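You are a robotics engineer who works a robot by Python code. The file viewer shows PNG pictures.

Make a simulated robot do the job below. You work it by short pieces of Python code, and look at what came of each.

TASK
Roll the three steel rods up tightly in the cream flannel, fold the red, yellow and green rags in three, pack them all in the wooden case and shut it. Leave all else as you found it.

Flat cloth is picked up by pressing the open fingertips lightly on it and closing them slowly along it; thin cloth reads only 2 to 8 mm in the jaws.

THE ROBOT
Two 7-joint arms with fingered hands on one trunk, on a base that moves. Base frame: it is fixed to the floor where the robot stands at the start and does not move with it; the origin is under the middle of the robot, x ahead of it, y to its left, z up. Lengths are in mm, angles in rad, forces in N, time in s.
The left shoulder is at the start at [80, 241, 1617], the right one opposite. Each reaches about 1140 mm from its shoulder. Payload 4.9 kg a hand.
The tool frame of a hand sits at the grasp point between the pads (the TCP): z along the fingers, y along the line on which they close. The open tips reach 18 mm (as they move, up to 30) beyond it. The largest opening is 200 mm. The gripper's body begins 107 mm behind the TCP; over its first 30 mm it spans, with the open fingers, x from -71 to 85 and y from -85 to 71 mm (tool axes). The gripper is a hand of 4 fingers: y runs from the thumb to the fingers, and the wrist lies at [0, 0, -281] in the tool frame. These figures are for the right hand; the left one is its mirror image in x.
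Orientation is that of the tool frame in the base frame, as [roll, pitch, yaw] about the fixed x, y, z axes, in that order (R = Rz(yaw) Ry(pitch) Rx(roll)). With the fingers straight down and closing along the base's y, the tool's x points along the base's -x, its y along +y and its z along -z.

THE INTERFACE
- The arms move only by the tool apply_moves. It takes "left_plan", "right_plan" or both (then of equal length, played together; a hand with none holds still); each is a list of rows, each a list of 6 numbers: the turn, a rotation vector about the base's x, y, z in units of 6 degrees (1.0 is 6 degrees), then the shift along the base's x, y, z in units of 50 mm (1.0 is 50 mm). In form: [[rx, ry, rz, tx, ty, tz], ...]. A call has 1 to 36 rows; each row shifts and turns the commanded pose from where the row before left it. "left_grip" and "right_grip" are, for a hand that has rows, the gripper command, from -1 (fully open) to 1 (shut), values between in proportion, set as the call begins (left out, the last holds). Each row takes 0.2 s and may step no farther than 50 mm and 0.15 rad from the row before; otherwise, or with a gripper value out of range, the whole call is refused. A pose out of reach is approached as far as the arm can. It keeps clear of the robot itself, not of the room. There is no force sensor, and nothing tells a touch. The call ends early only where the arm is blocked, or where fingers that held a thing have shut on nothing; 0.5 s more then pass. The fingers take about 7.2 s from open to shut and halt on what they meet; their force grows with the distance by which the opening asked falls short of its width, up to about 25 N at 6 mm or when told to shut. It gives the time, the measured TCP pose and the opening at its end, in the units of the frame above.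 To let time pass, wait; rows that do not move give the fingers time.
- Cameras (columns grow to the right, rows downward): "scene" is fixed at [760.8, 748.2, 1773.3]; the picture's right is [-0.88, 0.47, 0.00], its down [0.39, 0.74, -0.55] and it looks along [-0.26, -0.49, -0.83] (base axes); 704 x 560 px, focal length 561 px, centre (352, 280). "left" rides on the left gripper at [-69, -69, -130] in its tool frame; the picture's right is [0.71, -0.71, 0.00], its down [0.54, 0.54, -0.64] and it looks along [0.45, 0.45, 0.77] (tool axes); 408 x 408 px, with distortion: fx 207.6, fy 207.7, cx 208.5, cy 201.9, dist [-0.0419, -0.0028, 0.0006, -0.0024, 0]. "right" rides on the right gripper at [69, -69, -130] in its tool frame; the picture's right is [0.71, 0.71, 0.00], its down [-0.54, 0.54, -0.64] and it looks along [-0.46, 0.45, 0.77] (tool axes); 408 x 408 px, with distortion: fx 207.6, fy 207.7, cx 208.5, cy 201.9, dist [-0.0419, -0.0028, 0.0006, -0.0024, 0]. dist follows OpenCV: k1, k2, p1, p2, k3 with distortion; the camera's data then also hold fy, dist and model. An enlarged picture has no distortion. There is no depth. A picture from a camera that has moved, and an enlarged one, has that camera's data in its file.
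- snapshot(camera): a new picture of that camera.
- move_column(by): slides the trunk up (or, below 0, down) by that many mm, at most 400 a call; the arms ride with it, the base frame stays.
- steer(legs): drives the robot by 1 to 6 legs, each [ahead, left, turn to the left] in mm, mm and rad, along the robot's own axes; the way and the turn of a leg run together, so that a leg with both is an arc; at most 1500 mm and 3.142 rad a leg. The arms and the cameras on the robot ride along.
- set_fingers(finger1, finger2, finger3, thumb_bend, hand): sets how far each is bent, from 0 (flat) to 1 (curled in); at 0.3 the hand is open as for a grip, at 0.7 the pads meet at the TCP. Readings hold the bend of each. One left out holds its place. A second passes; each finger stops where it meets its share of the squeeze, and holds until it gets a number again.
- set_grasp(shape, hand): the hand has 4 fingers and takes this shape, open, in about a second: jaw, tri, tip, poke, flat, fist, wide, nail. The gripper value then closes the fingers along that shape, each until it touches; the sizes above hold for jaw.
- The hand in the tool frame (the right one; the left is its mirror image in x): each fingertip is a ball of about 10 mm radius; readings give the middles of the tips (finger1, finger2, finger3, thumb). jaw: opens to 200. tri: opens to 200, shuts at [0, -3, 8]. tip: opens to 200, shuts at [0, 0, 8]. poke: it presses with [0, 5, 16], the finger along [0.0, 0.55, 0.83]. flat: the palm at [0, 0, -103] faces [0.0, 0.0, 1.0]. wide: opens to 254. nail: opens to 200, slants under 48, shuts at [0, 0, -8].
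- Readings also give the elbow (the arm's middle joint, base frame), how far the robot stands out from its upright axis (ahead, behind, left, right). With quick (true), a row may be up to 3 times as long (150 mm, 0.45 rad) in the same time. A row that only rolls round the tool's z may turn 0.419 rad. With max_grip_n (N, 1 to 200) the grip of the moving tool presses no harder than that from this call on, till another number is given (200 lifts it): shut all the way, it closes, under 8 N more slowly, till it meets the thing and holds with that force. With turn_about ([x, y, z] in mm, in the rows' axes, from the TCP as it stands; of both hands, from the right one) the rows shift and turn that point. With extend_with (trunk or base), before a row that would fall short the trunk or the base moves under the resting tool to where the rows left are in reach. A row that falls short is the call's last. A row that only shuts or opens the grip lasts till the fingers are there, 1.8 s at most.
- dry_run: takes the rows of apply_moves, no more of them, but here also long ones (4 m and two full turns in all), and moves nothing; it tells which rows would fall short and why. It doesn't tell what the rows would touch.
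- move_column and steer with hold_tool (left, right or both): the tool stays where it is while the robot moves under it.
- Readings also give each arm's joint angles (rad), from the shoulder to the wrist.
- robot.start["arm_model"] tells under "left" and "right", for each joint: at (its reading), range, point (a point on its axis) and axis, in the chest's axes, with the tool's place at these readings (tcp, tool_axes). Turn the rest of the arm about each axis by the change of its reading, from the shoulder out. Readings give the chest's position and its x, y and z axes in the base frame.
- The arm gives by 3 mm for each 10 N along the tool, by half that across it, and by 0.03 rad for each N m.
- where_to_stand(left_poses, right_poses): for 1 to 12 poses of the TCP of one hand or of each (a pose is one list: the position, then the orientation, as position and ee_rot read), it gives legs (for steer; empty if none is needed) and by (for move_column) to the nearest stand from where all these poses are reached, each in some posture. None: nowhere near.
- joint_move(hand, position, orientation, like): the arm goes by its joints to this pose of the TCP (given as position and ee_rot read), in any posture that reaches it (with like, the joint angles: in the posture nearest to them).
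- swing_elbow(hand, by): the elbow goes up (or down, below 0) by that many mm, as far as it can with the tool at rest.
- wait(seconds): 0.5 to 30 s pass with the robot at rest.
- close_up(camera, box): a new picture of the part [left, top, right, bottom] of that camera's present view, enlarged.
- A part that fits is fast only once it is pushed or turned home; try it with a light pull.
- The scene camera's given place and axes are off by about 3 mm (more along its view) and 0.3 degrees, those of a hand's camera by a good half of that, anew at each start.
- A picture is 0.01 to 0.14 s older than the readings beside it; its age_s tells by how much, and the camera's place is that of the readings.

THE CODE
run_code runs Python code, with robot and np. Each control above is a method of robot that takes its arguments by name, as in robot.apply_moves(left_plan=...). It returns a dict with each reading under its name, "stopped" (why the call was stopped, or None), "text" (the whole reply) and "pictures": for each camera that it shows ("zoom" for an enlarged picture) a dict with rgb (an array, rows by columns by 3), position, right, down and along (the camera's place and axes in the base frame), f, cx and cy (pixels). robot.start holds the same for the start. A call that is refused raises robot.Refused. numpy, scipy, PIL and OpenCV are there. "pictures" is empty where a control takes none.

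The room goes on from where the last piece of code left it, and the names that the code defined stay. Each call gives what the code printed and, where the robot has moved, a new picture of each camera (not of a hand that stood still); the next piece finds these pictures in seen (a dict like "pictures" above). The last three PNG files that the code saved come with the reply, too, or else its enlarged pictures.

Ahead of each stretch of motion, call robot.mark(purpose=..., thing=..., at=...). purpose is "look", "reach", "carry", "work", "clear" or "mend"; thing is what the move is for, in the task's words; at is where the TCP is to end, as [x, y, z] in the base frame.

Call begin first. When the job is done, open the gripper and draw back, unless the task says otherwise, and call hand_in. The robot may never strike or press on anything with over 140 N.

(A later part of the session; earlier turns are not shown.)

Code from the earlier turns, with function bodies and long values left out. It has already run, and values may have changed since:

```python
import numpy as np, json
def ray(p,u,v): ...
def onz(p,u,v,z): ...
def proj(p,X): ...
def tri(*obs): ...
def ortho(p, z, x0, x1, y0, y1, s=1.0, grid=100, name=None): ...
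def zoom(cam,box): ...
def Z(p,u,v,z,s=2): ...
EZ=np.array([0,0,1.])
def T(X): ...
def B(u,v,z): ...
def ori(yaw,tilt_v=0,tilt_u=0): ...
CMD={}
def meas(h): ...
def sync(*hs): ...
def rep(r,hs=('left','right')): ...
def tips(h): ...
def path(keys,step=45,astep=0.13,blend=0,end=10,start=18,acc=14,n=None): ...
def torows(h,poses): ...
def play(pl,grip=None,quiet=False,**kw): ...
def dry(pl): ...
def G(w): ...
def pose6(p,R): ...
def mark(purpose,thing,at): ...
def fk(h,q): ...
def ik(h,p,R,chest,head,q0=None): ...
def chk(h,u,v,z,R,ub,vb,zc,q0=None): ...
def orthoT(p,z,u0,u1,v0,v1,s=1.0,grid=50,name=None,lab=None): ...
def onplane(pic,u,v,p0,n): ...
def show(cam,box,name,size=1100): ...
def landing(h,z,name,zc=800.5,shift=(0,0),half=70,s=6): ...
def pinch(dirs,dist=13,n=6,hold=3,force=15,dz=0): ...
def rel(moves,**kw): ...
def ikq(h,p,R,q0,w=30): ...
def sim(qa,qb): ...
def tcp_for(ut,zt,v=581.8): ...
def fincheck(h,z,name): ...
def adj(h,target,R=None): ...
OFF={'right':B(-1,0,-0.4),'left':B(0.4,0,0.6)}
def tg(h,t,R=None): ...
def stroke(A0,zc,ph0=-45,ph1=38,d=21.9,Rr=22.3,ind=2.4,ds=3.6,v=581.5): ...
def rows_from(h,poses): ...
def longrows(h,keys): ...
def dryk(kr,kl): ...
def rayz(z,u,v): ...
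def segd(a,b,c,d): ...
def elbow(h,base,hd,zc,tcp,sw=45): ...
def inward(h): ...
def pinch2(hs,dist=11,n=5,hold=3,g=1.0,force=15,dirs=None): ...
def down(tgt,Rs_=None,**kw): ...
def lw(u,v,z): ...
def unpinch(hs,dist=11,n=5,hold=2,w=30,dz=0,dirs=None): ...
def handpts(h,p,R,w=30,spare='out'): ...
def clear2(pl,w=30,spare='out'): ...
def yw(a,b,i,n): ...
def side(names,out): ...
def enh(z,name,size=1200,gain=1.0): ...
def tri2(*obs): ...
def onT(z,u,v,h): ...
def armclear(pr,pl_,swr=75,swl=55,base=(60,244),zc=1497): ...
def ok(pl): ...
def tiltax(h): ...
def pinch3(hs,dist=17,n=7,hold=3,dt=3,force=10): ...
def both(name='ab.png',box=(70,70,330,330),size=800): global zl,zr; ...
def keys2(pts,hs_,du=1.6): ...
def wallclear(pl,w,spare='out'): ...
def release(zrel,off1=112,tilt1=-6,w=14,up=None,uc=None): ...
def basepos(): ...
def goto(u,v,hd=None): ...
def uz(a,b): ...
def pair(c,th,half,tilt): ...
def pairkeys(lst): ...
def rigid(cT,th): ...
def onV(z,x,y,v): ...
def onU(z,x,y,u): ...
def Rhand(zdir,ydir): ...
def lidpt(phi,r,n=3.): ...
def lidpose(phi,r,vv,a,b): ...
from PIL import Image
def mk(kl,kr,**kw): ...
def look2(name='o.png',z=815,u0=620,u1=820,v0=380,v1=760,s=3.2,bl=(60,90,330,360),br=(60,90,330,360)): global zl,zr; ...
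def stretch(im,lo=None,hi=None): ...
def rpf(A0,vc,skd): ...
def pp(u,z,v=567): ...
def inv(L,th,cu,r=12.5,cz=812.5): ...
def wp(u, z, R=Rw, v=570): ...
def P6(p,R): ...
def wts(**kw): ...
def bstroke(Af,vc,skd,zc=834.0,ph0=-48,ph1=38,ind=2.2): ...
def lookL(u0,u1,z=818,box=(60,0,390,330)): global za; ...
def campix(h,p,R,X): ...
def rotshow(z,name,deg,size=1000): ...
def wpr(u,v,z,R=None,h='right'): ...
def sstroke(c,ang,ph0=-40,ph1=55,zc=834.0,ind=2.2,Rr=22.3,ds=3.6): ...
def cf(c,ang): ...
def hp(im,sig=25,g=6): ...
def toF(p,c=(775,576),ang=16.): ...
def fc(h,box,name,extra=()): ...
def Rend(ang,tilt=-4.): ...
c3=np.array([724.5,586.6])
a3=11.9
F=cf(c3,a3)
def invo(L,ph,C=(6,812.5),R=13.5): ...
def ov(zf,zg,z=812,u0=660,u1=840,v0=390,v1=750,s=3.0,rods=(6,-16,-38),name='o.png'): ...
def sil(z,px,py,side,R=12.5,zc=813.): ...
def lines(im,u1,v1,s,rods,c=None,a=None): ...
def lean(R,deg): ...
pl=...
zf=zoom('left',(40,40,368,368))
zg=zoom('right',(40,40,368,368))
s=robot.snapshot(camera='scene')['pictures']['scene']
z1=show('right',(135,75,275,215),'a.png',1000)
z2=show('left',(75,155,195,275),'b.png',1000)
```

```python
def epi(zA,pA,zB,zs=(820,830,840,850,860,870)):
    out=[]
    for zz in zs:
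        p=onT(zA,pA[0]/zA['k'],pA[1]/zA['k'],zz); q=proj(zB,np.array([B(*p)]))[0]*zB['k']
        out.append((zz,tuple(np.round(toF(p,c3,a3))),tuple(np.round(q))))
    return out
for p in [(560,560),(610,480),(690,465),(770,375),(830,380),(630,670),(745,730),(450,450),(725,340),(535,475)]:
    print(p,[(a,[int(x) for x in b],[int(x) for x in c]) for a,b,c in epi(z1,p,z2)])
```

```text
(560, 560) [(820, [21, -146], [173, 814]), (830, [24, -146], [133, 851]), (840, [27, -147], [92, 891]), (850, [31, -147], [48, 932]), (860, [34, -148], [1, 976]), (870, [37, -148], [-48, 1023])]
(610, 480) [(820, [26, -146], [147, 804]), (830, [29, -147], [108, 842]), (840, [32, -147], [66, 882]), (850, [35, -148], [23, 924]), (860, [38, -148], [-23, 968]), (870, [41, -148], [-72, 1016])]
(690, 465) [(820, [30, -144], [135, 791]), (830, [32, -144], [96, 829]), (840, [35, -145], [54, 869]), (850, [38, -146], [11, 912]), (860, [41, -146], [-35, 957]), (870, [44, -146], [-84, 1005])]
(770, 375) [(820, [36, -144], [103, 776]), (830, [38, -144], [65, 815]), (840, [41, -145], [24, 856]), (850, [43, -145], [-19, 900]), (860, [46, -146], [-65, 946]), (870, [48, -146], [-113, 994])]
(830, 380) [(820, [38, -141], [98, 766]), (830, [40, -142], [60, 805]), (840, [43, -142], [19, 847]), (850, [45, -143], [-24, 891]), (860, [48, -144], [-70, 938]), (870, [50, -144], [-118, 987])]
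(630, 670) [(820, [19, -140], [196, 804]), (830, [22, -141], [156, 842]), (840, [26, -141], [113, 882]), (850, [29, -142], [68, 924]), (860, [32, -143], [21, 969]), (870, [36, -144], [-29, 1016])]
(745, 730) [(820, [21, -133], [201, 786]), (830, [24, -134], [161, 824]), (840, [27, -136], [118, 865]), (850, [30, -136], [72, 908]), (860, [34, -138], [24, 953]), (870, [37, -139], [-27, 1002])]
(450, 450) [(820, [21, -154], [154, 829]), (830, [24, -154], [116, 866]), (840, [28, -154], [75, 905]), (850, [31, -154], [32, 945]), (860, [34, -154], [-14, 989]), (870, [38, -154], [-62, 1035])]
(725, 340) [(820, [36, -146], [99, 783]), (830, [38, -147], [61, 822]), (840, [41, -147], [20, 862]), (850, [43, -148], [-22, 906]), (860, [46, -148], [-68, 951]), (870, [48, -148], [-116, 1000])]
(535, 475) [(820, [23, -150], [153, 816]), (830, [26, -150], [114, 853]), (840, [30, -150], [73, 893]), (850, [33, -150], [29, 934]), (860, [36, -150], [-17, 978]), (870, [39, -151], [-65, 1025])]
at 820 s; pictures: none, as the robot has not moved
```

```python
def epi(zA,pA,zB,zs=(820,830,840,850,860,870)):
    out=[]
    for zz in zs:
        p=onT(zA,pA[0],pA[1],zz); q=proj(zB,np.array([B(*p)]))[0]*zB['k']
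        out.append((zz,[int(x) for x in toF(p,c3,a3)],[int(x) for x in q]))
    return out
for p in [(560,560),(610,480),(690,465),(770,375),(830,380),(630,670),(745,730),(450,450),(725,340),(535,475)]:
    print(p,epi(z1,p,z2))
```

```text
(560, 560) [(820, [17, -81], [347, 665]), (830, [20, -84], [299, 709]), (840, [24, -88], [250, 756]), (850, [27, -91], [197, 805]), (860, [30, -95], [142, 857]), (870, [34, -99], [84, 911])]
(610, 480) [(820, [31, -84], [263, 638]), (830, [34, -88], [217, 684]), (840, [36, -91], [169, 732]), (850, [39, -95], [118, 783]), (860, [42, -98], [65, 836]), (870, [45, -101], [9, 892])]
(690, 465) [(820, [41, -77], [229, 593]), (830, [43, -81], [183, 641]), (840, [45, -85], [134, 692]), (850, [47, -89], [83, 745]), (860, [50, -93], [30, 800]), (870, [52, -96], [-26, 859])]
(770, 375) [(820, [57, -79], [131, 552]), (830, [59, -83], [87, 602]), (840, [60, -86], [40, 655]), (850, [62, -90], [-8, 710]), (860, [63, -94], [-59, 768]), (870, [64, -98], [-114, 829])]
(830, 380) [(820, [63, -72], [116, 516]), (830, [64, -76], [71, 568]), (840, [65, -80], [24, 623]), (850, [66, -84], [-24, 680]), (860, [67, -89], [-76, 740]), (870, [69, -93], [-130, 803])]
(630, 670) [(820, [11, -59], [437, 621]), (830, [15, -64], [386, 668]), (840, [18, -68], [333, 717]), (850, [22, -73], [277, 768]), (860, [26, -78], [218, 822]), (870, [29, -82], [155, 880])]
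(745, 730) [(820, [16, -37], [475, 542]), (830, [20, -43], [421, 593]), (840, [23, -48], [364, 646]), (850, [27, -54], [305, 702]), (860, [30, -60], [242, 761]), (870, [33, -66], [177, 822])]
(450, 450) [(820, [18, -104], [279, 722]), (830, [21, -107], [235, 764]), (840, [25, -109], [189, 808]), (850, [28, -112], [140, 854]), (860, [32, -114], [88, 902]), (870, [35, -117], [33, 954])]
(725, 340) [(820, [56, -87], [118, 579]), (830, [58, -91], [74, 628]), (840, [59, -94], [29, 679]), (850, [61, -97], [-18, 733]), (860, [62, -100], [-69, 789]), (870, [64, -104], [-122, 849])]
(535, 475) [(820, [24, -93], [279, 679]), (830, [27, -96], [233, 723]), (840, [30, -99], [186, 769]), (850, [33, -102], [136, 817]), (860, [36, -105], [83, 868]), (870, [39, -108], [27, 922])]
at 820 s; pictures: none, as the robot has not moved
```

```python
OFF['right']=meas('right')[0]-CMD['right'][0]; OFF['left']=meas('left')[0]-CMD['left'][0]
print(OFF)
t=F(46,-75,868)
pl=path({'right':[tg('right',t)]},step=14,start=8,end=6,acc=5)
print(len(pl['right']),clear2(pl,40),ok(pl))
mark('reach','cream flannel',B(*F(46,-75,843)))
play(pl,grip={'right':G(34)},max_grip_n=14)
print(tips('right'))
z4=show('right',(135,75,285,225),'a.png',1000)
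z5=show('left',(65,175,185,295),'b.png',1000)
```

```text
{'right': array([-0.3,  0.9,  0.1]), 'left': array([ 1.5, -0.8, -0.9])}
5 [46, 45, 44, 45, 45] True
right t=821.5 T [663.6 523.2 867.6] err [-0.6  1.5 -0.3] rot err 0.2 w 33.1 tip bend [0.0, 0.64, 0.0, 0.63] q [0.4, 1.262, -2.054, 1.59, 1.21, -1.119, 0.009]
[[522.5 557.2 880.7]
 [669.6 548.9 859.8]
 [804.8 489.8 881.3]
 [657.  498.5 859.3]]
at 821 s; pictures: scene, right, a.png, b.png
```

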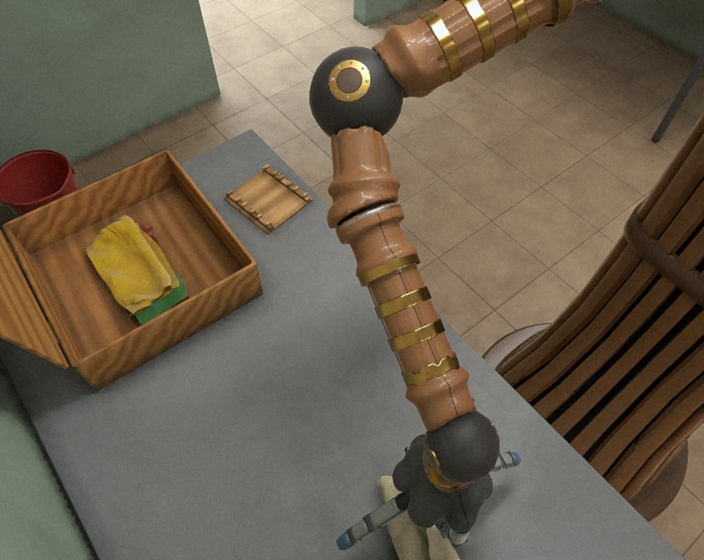

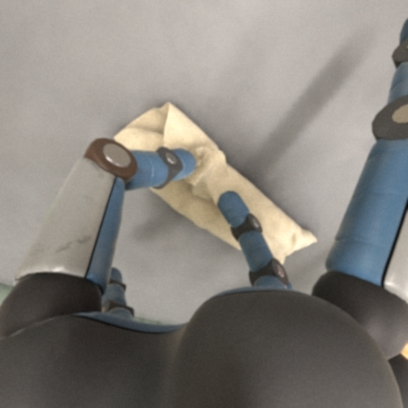

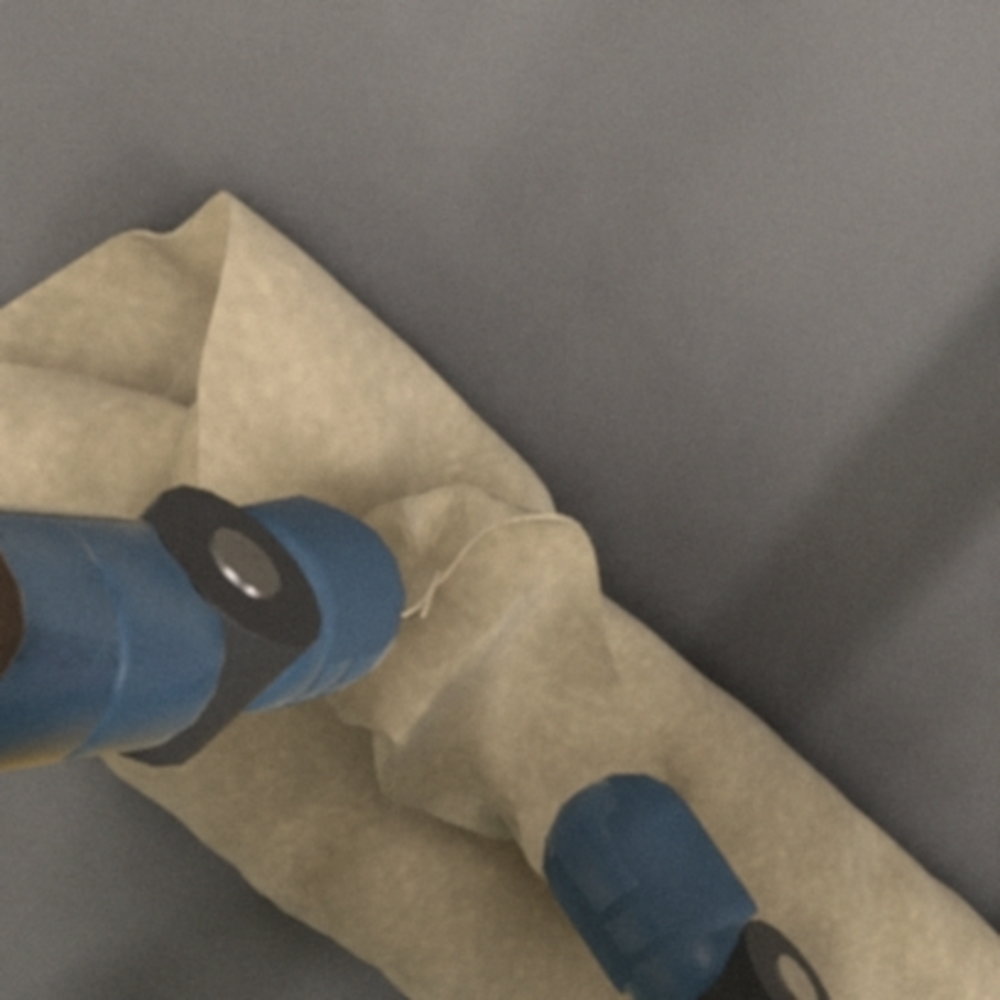

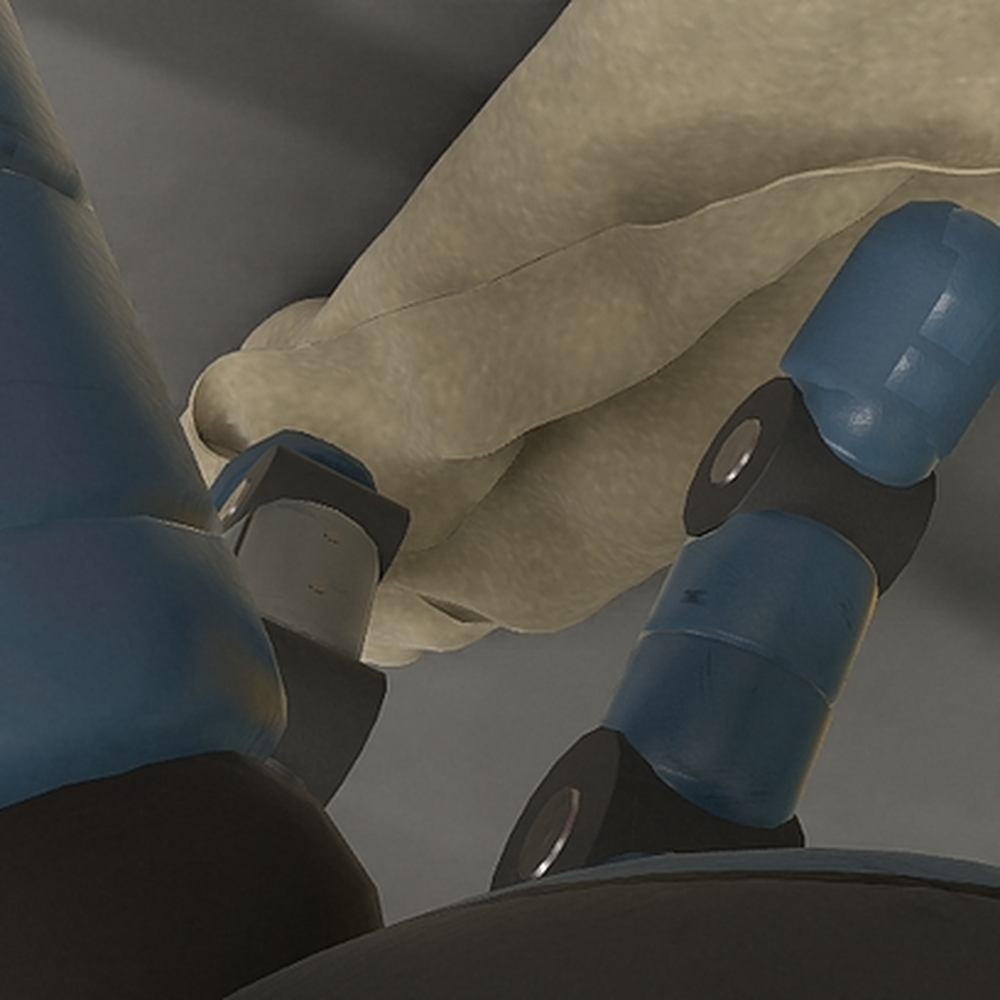

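```python
for a,b in [((690,465),(423,615)),((825,378),(575,520)),((725,340),(460,487)),((650,600),(400,742)),((745,732),(510,838)),((490,38),(226,190)),((780,372),(520,515)),((850,485),(603,593))]:
    p,e=tri2((z1,*a),(z4,*b)); print(a,toF(p,c3,a3),p[2],e)
for a,b in [((690,465),(165,605)),((800,372),(110,560)),((850,485),(245,503)),((650,600),(225,750))]:
    p,e=tri2((z1,*a),(z2,*b)); print(a,toF(p,c3,a3),p[2],e)
print([toF(t,c3,a3) for t in tips('right')])
```

```text
(690, 465) [ 46.4 -86.7] 843.7 [0.1, 0.1]
(825, 378) [ 63.  -74.1] 822.4 [0.5, 0.5]
(725, 340) [ 58.  -91.1] 830.1 [0.0, 0.0]
(650, 600) [ 30.1 -76.7] 845.5 [0.5, 0.5]
(745, 732) [ 21.2 -45.5] 833.7 [0.5, 0.5]
(490, 38) [  59.  -134.7] 806.6 [0.1, 0.1]
(780, 372) [ 60.  -81.8] 828.2 [0.0, 0.0]
(850, 485) [ 54.6 -57.3] 814.4 [1.2, 1.2]
(690, 465) [ 45.8 -80.5] 826.6 [3.1, 3.1]
(800, 372) [ 60.6 -78.4] 824.1 [0.7, 0.7]
(850, 485) [ 51.8 -57.3] 817.8 [3.1, 3.1]
(650, 600) [ 30.4 -78.2] 847.6 [0.4, 0.4]
[array([191.6, -70.5]), array([ 46. , -48.2]), array([-98.5, -78.1]), array([  47.9, -100.1])]
at 821 s; pictures: none, as the robot has not moved
```

```python
OFF['right']=meas('right')[0]-CMD['right'][0]
pl=path({'right':[tg('right',F(43,-76,843.6))]},step=10,start=8,end=4,acc=4)
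play(pl)
p=CMD['right']
play({'right':[p]*7},grip={'right':1},max_grip_n=14)
print([np.r_[toF(t,c3,a3),t[2]].round(1) for t in tips('right')])
z6=show('right',(135,100,285,250),'a.png',1000)
z7=show('left',(65,175,185,295),'b.png',1000)
```

```text
right t=822.5 T [666.9 520.8 843.8] err [-0.4  1.1 -0.1] rot err 0.2 w 33.8 tip bend [0.0, 0.63, 0.0, 0.63] q [0.386, 1.236, -2.075, 1.534, 1.204, -1.086, -0.014]
right t=825.7 T [666.8 520.9 844.7] err [-0.5  1.3  0.8] rot err 0.2 w 0.0 tip bend [0.26, 0.68, 0.26, 0.7] q [0.386, 1.237, -2.073, 1.536, 1.204, -1.086, -0.012]
[array([158.4, -73.6, 838.3]), array([ 42.8, -70.1, 833. ]), array([-72.9, -78.9, 839.7]), array([ 43.5, -88.1, 833.4])]
at 826 s; pictures: scene, right, a.png, b.png
```

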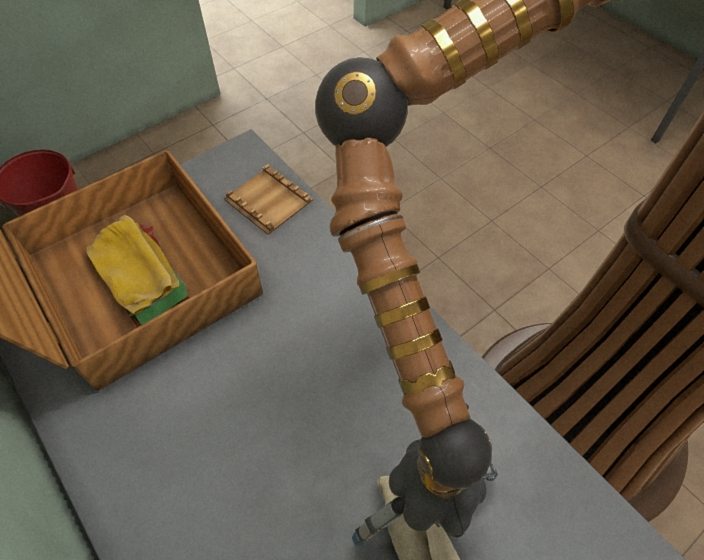

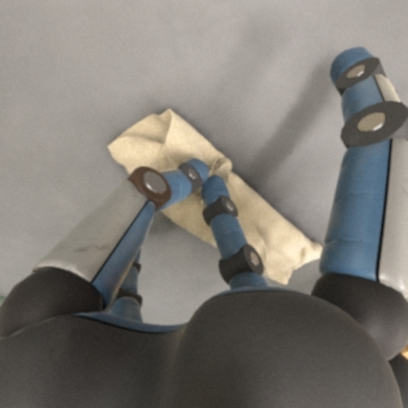

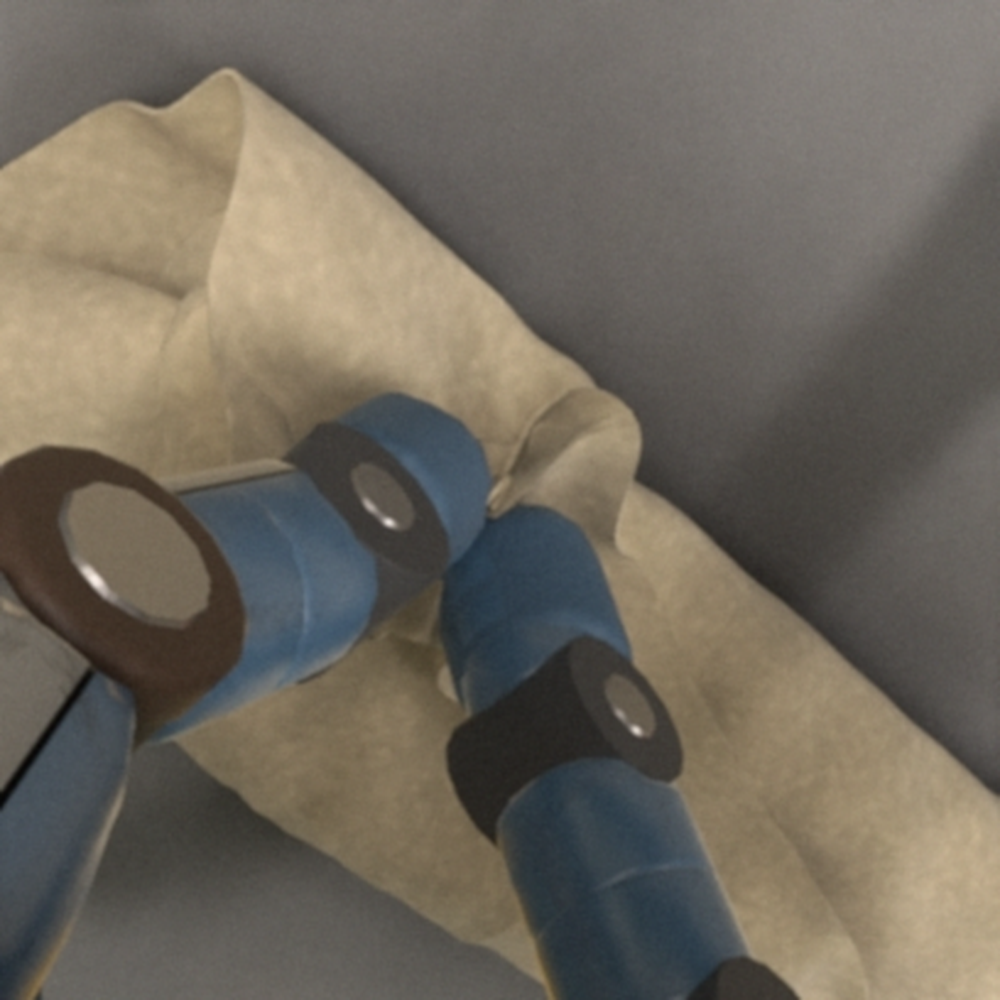

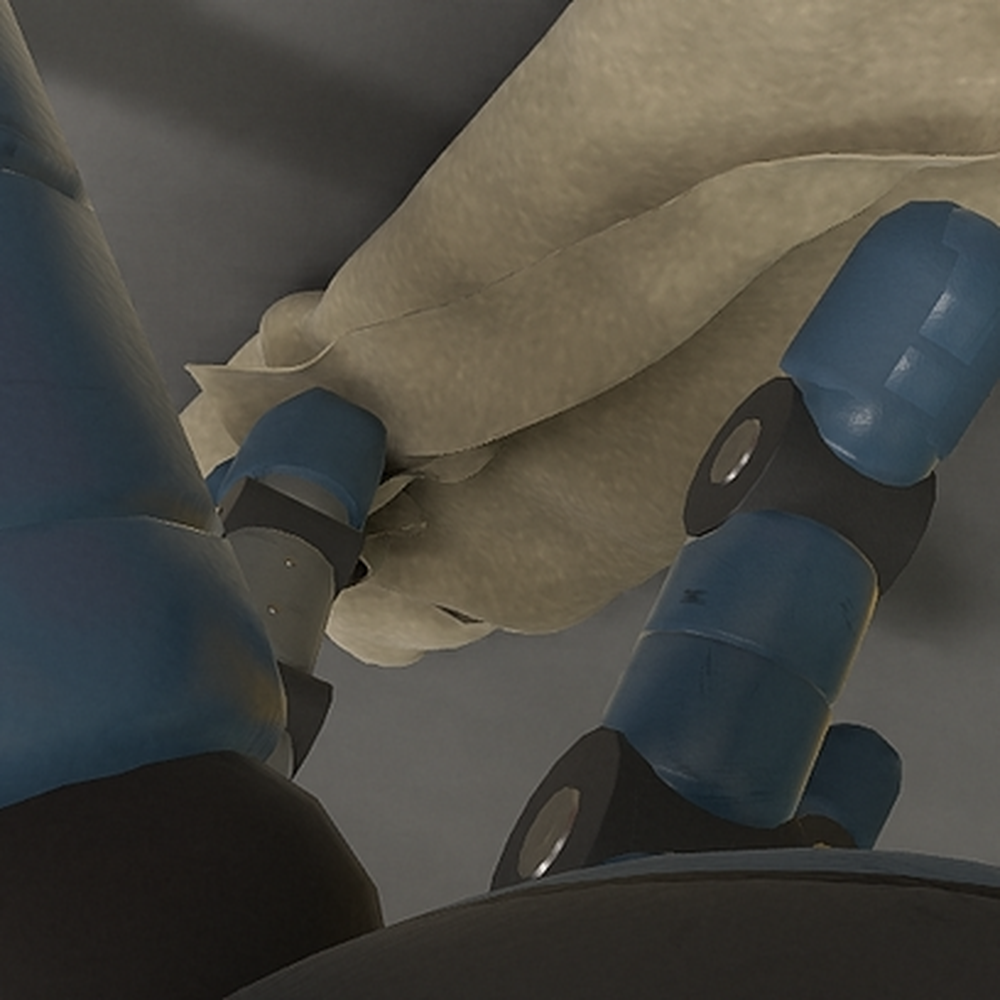

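```python
mark('work','cream flannel',B(*F(-2,-82,846)))
pl=path({'right':[tg('right',F(38,-76,853)),tg('right',F(20,-78,860))]},step=8,start=5,end=5,acc=3,blend=3)
play(pl)
print([np.r_[toF(t,c3,a3),t[2]].round(1) for t in tips('right')])
z6=show('right',(125,85,295,255),'a.png',1000)
z7=show('left',(65,165,215,315),'b.png',1000)
```

```text
right t=827.1 T [689.4 514.2 860.4] err [-0.   1.3  0.1] rot err 0.2 w 0.0 tip bend [0.26, 0.68, 0.26, 0.7] q [0.393, 1.255, -2.044, 1.51, 1.241, -1.101, -0.068]
[array([135. , -75.5, 854.2]), array([ 19.4, -72. , 848.7]), array([-96.4, -80.8, 855.2]), array([ 20. , -90. , 849.1])]
at 827 s; pictures: scene, right, a.png, b.png
```

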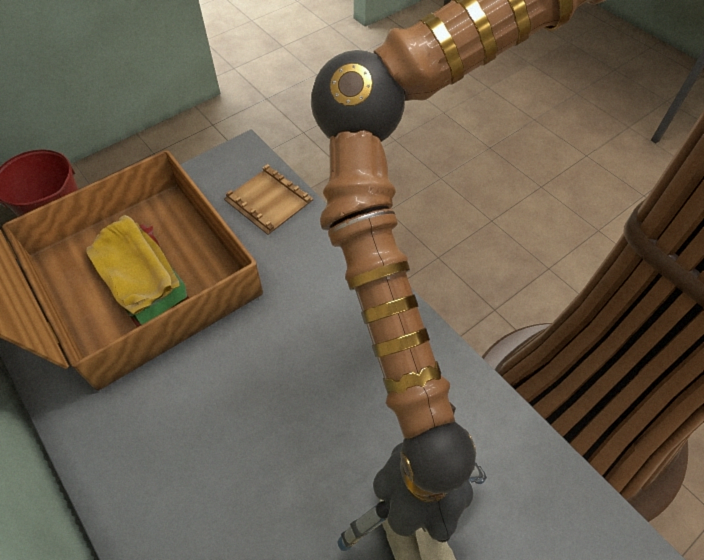

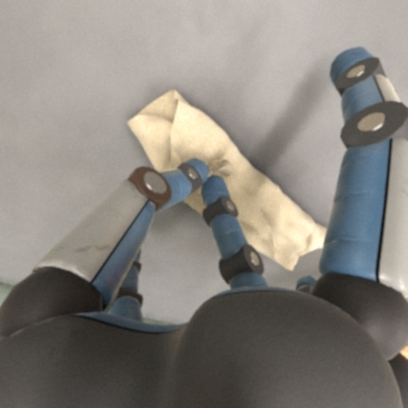

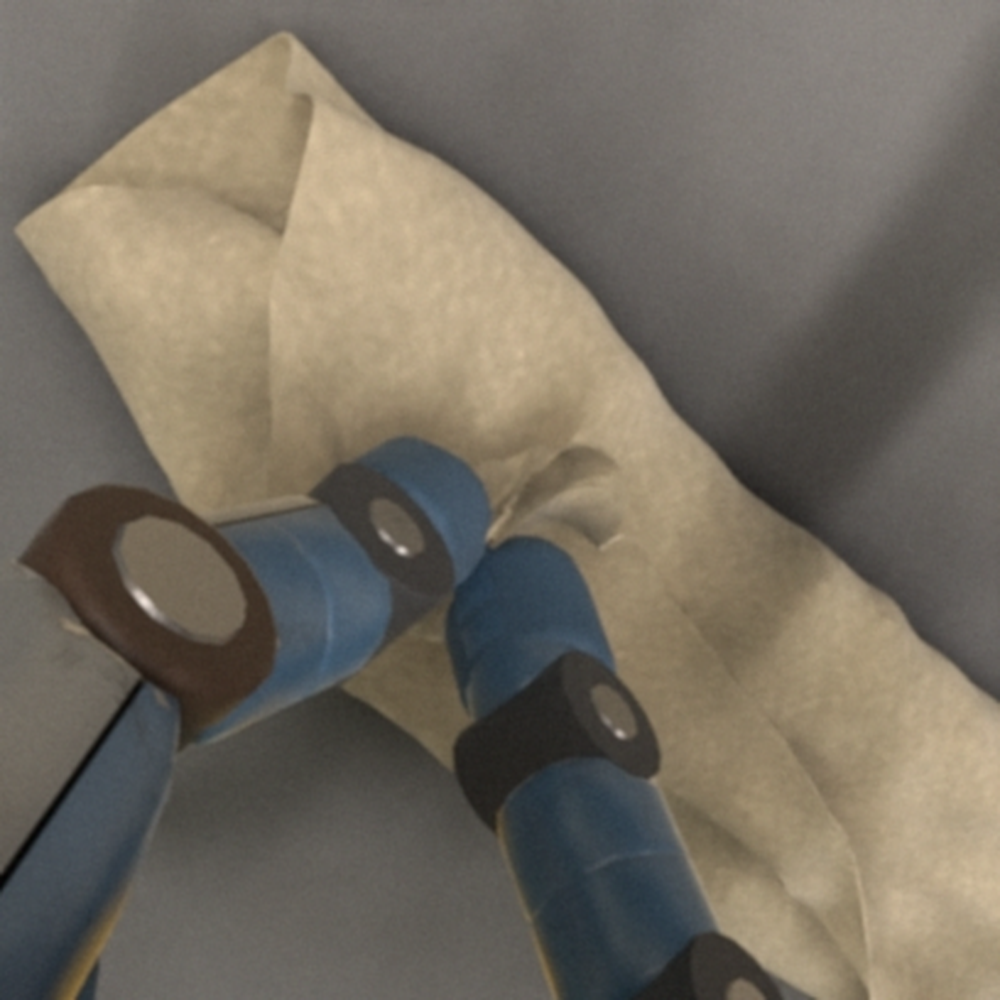

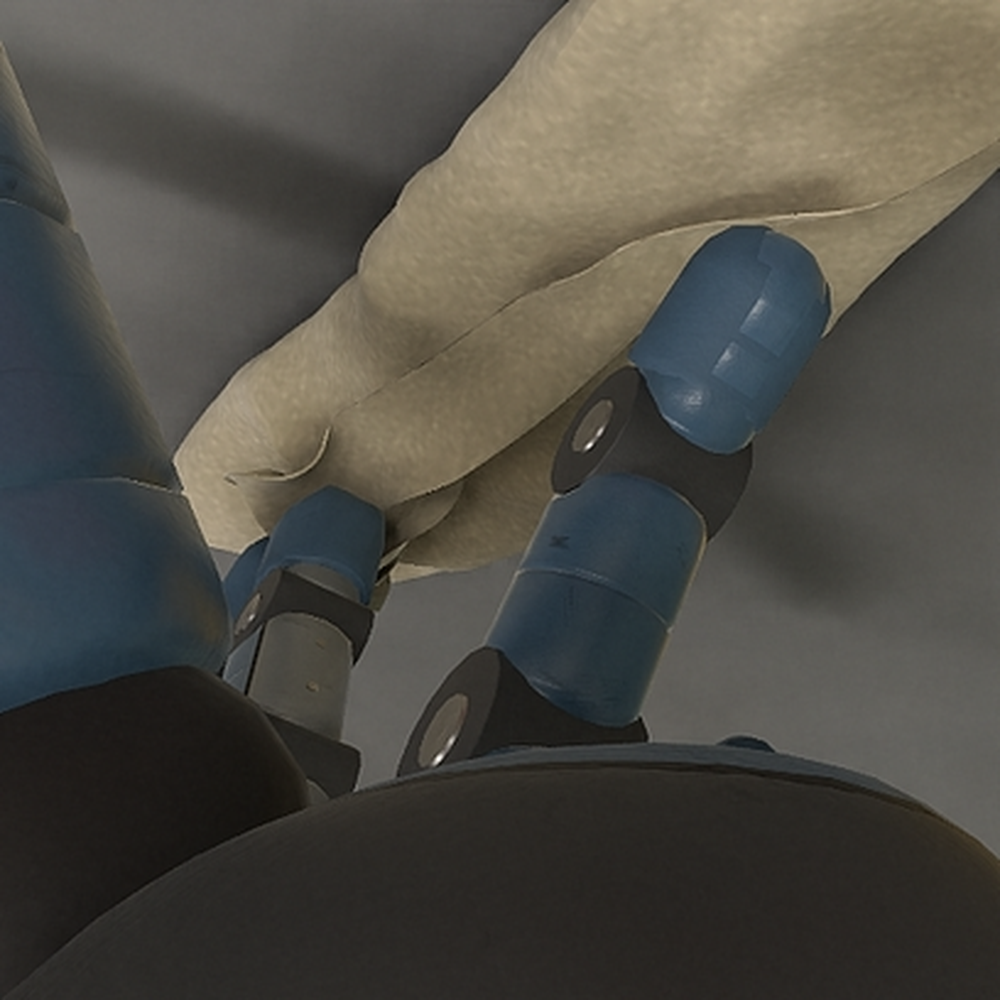

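```python
zf0,zg0=zf,zg
zf=zoom('left',(40,40,368,368)); zg=zoom('right',(40,40,368,368))
Image.fromarray(np.hstack([np.array(Image.fromarray(z['rgb']).crop((40,60,280,300)).resize((900,900),Image.LANCZOS)) for z in (zf0,zf)])).save('ab.png')
ov(zf,zg,z=815,u0=630,u1=810,v0=400,v1=770,s=3.2,rods=(41,19,-3))
ov(zf0,zg0,z=815,u0=630,u1=810,v0=400,v1=770,s=3.2,rods=(41,19,-3),name='o0.png')
```

```text
at 827 s; pictures: ab.png, o.png, o0.png
```

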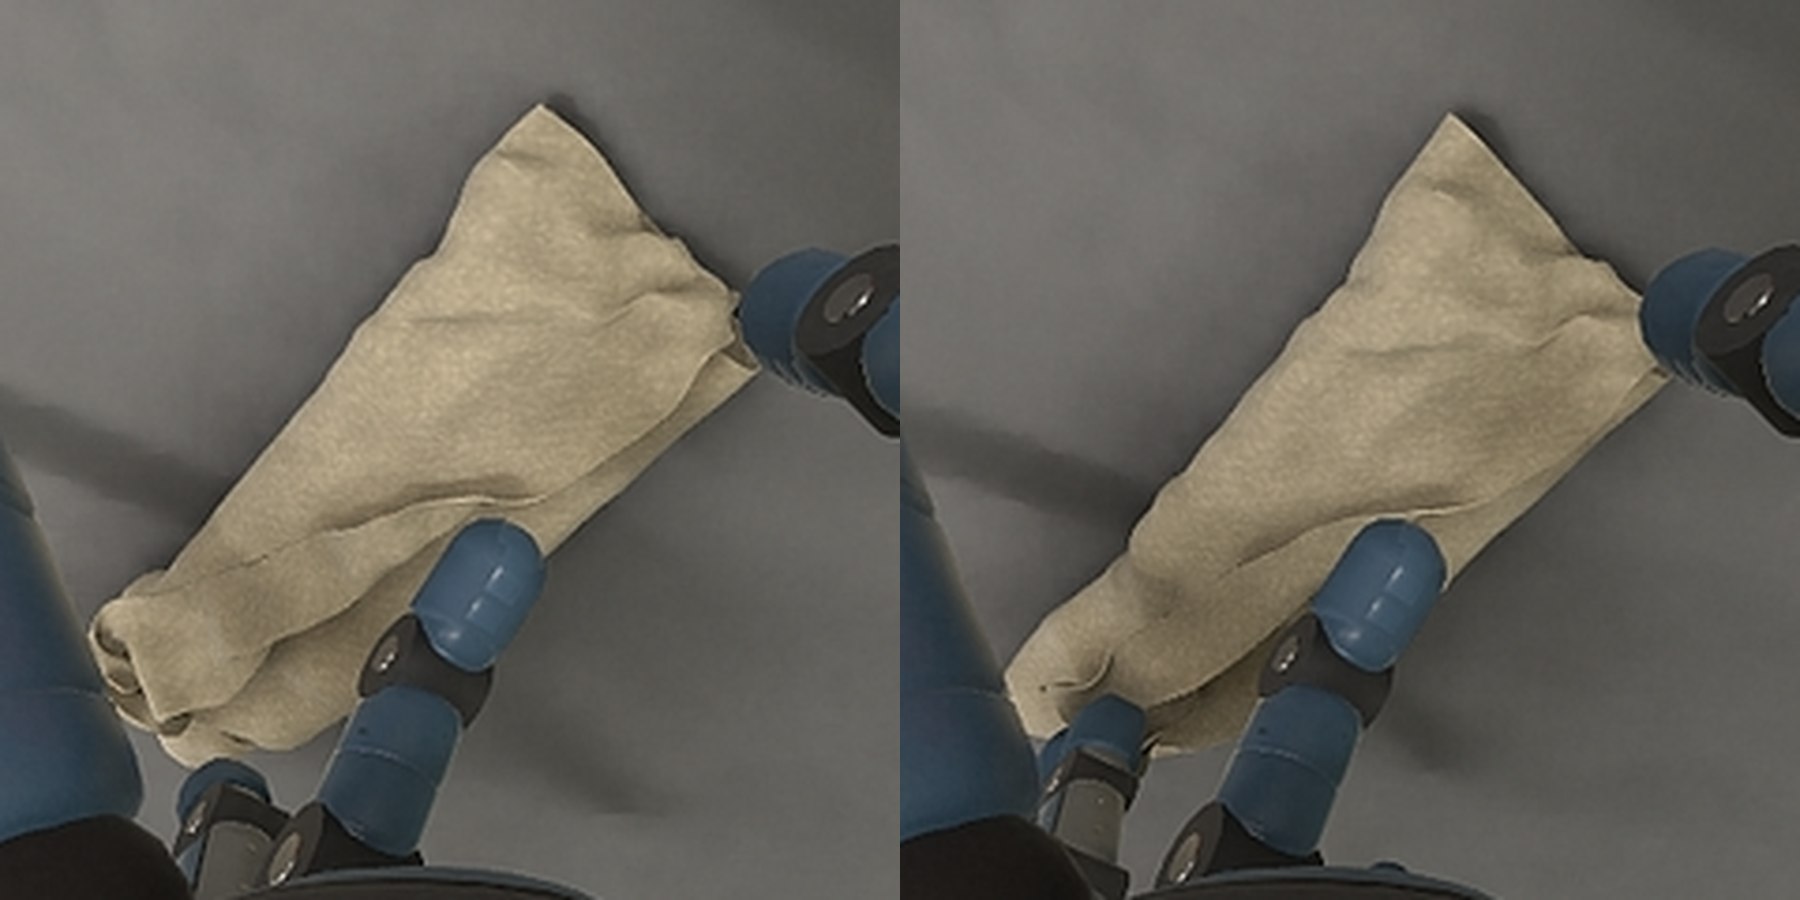

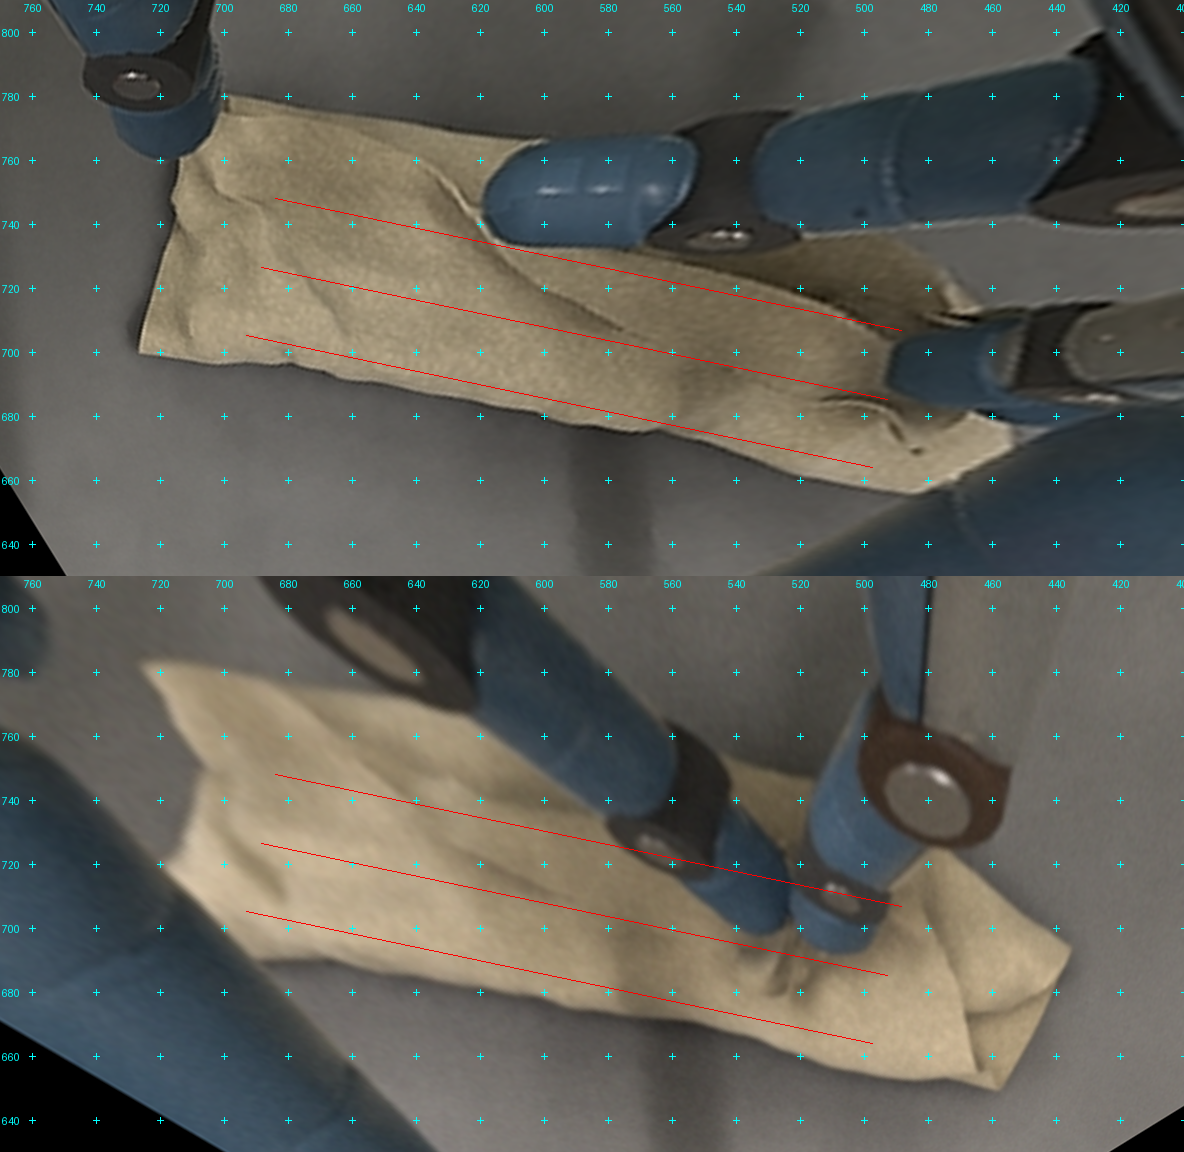

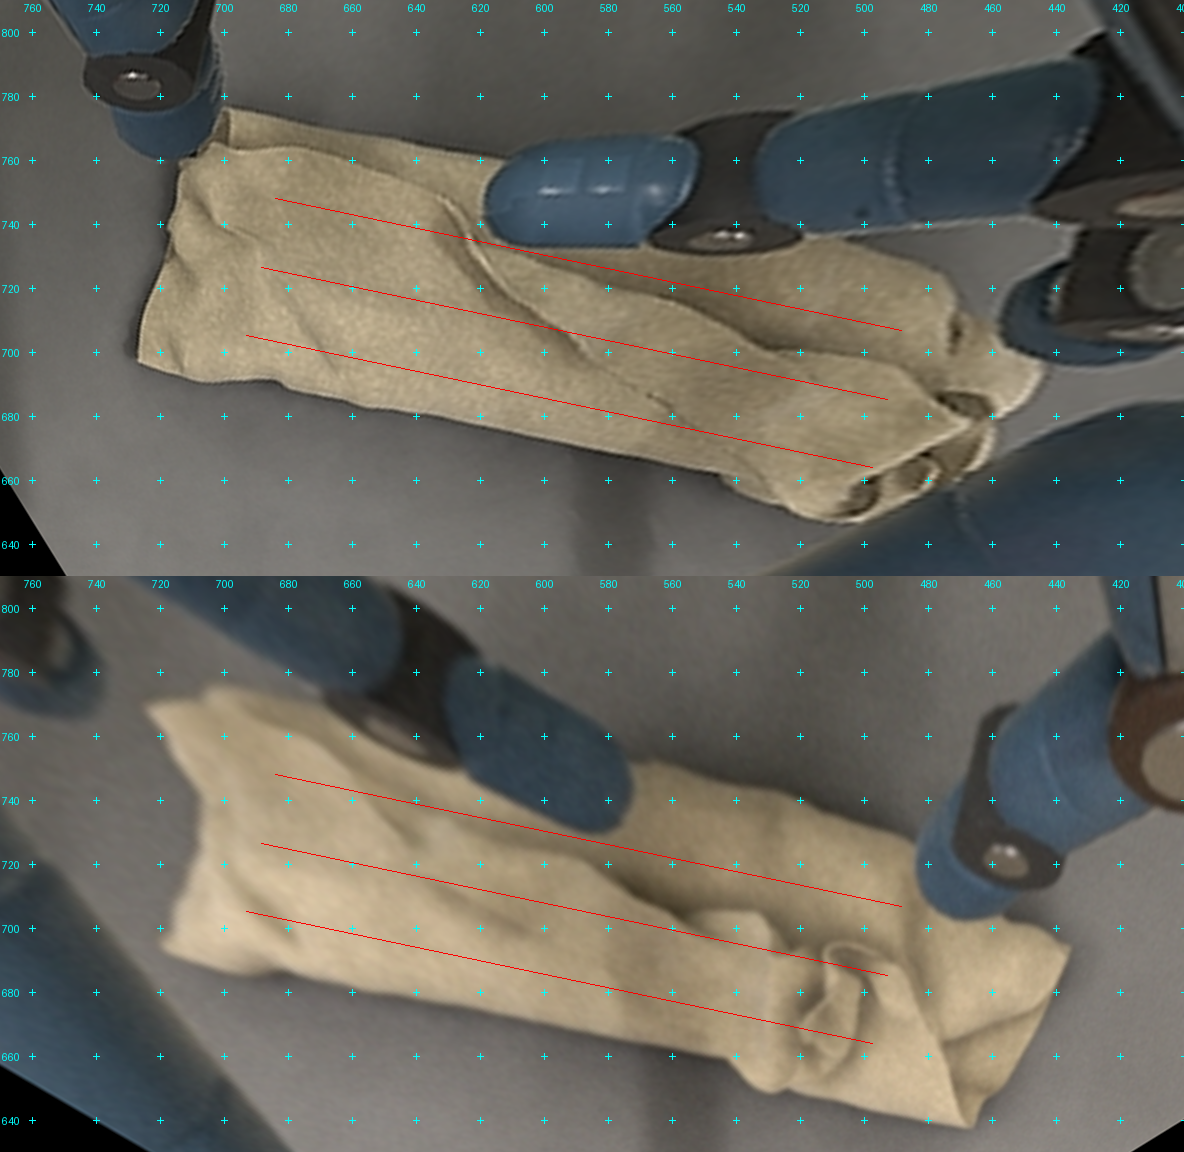

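```python
pl=path({'right':[tg('right',F(14,-77,853)),tg('right',F(11,-76,845))]},step=6,start=5,end=3,acc=3,blend=2)
play(pl)
mark('clear','cream flannel',B(*F(11,-76,880)))
p=tg('right',F(11,-76,843.5))
play({'right':[p]*6},grip={'right':G(40)})
print([np.r_[toF(t,c3,a3),t[2]].round(1) for t in tips('right')])
z6=show('right',(125,85,295,255),'a.png',1000)
z7=show('left',(65,165,215,315),'b.png',1000)
```

```text
right t=828.2 T [699.  514.4 846.1] err [0.3 1.3 0.8] rot err 0.2 w 0.0 tip bend [0.26, 0.68, 0.26, 0.7] q [0.375, 1.232, -2.04, 1.45, 1.244, -1.089, -0.103]
right t=830.0 T [698.8 514.3 843.7] err [ 0.1  1.2 -0.1] rot err 0.2 w 38.7 tip bend [0.0, 0.67, 0.01, 0.62] q [0.37, 1.241, -2.054, 1.449, 1.253, -1.075, -0.098]
[array([150.2, -73.6, 851.2]), array([  9. , -54.4, 839.1]), array([-129.7,  -79.3,  852.6]), array([ 11. , -99.9, 838.9])]
at 830 s; pictures: scene, right, a.png, b.png
```

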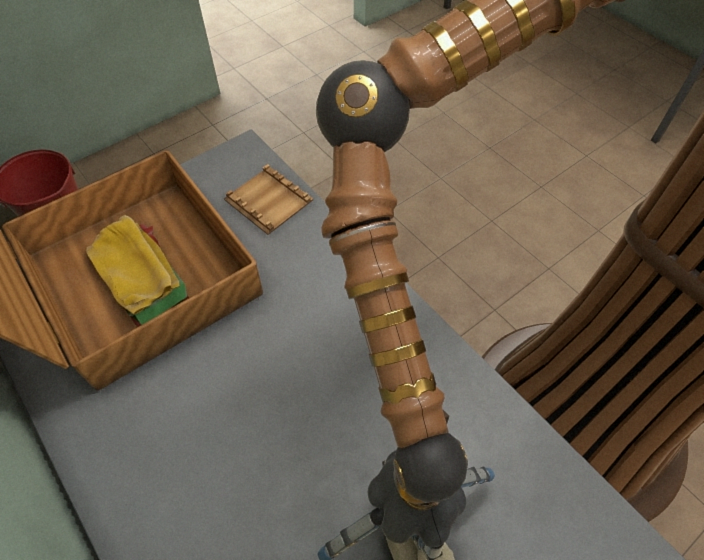

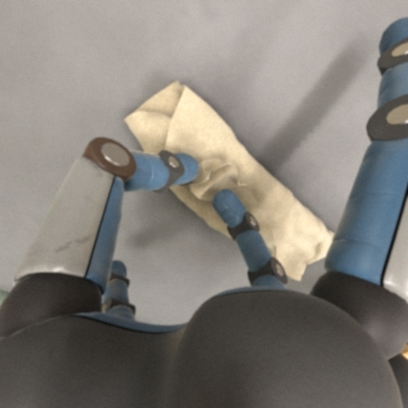

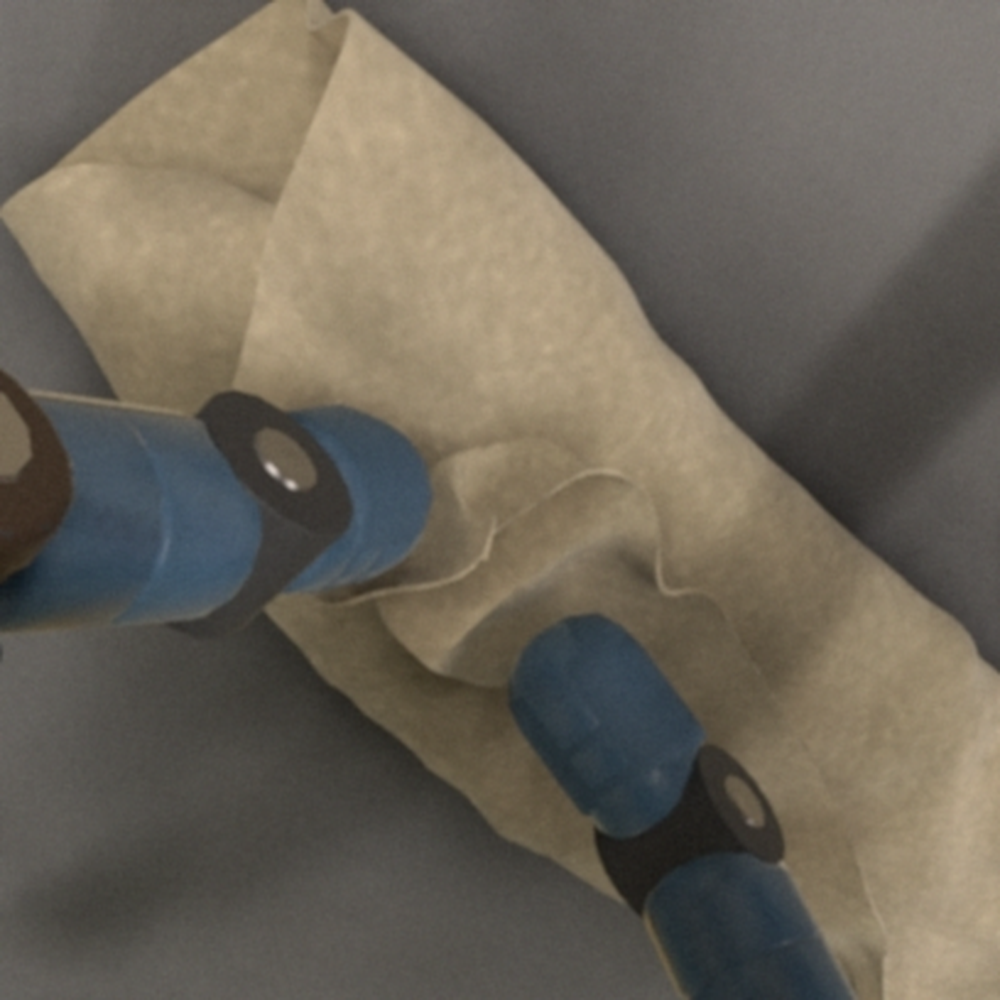

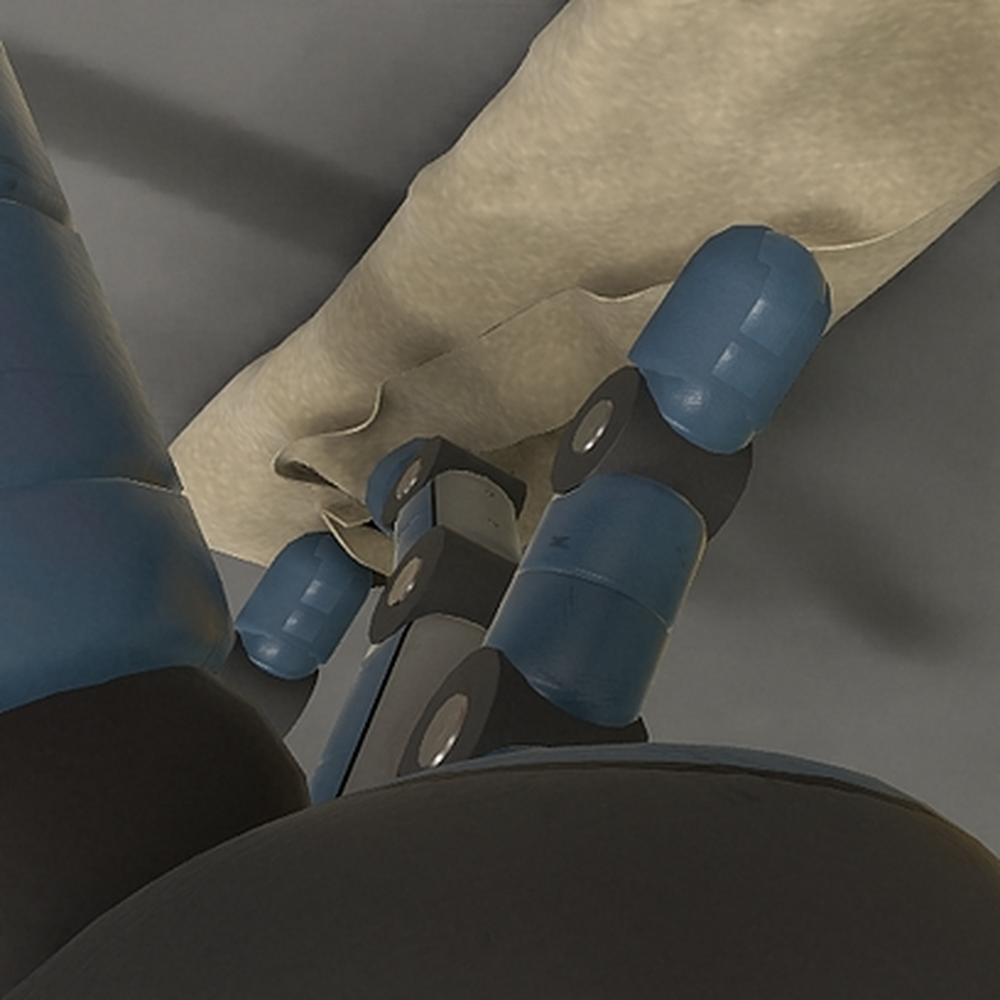

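```python
mark('work','cream flannel',B(*F(-24,-78,847)))
pl=path({'right':[tg('right',F(14,-76,868)),tg('right',F(34,-76,872))]},step=14,start=9,end=8,acc=5,blend=4)
play(pl,quiet=True)
pl=path({'right':[tg('right',F(50,-75,866)),tg('right',F(52,-74,852)),tg('right',F(46,-74,847))]},step=9,start=8,end=5,acc=4,blend=3)
play(pl,grip={'right':G(6)})
print([np.r_[toF(t,c3,a3),t[2]].round(1) for t in tips('right')])
z6=show('right',(125,85,295,255),'a.png',1000)
z7=show('left',(65,165,215,315),'b.png',1000)
```

```text
right t=832.9 T [665.  523.2 847.2] err [ 0.2  1.  -0.1] rot err 0.2 w 10.0 tip bend [0.0, 0.72, 0.0, 0.68] q [0.386, 1.241, -2.07, 1.548, 1.204, -1.093, -0.005]
[array([185.6, -70.6, 855.4]), array([ 45.4, -67.5, 843.1]), array([-95.5, -78.1, 856.5]), array([ 45.5, -83.3, 842.4])]
at 833 s; pictures: scene, right, a.png, b.png
```

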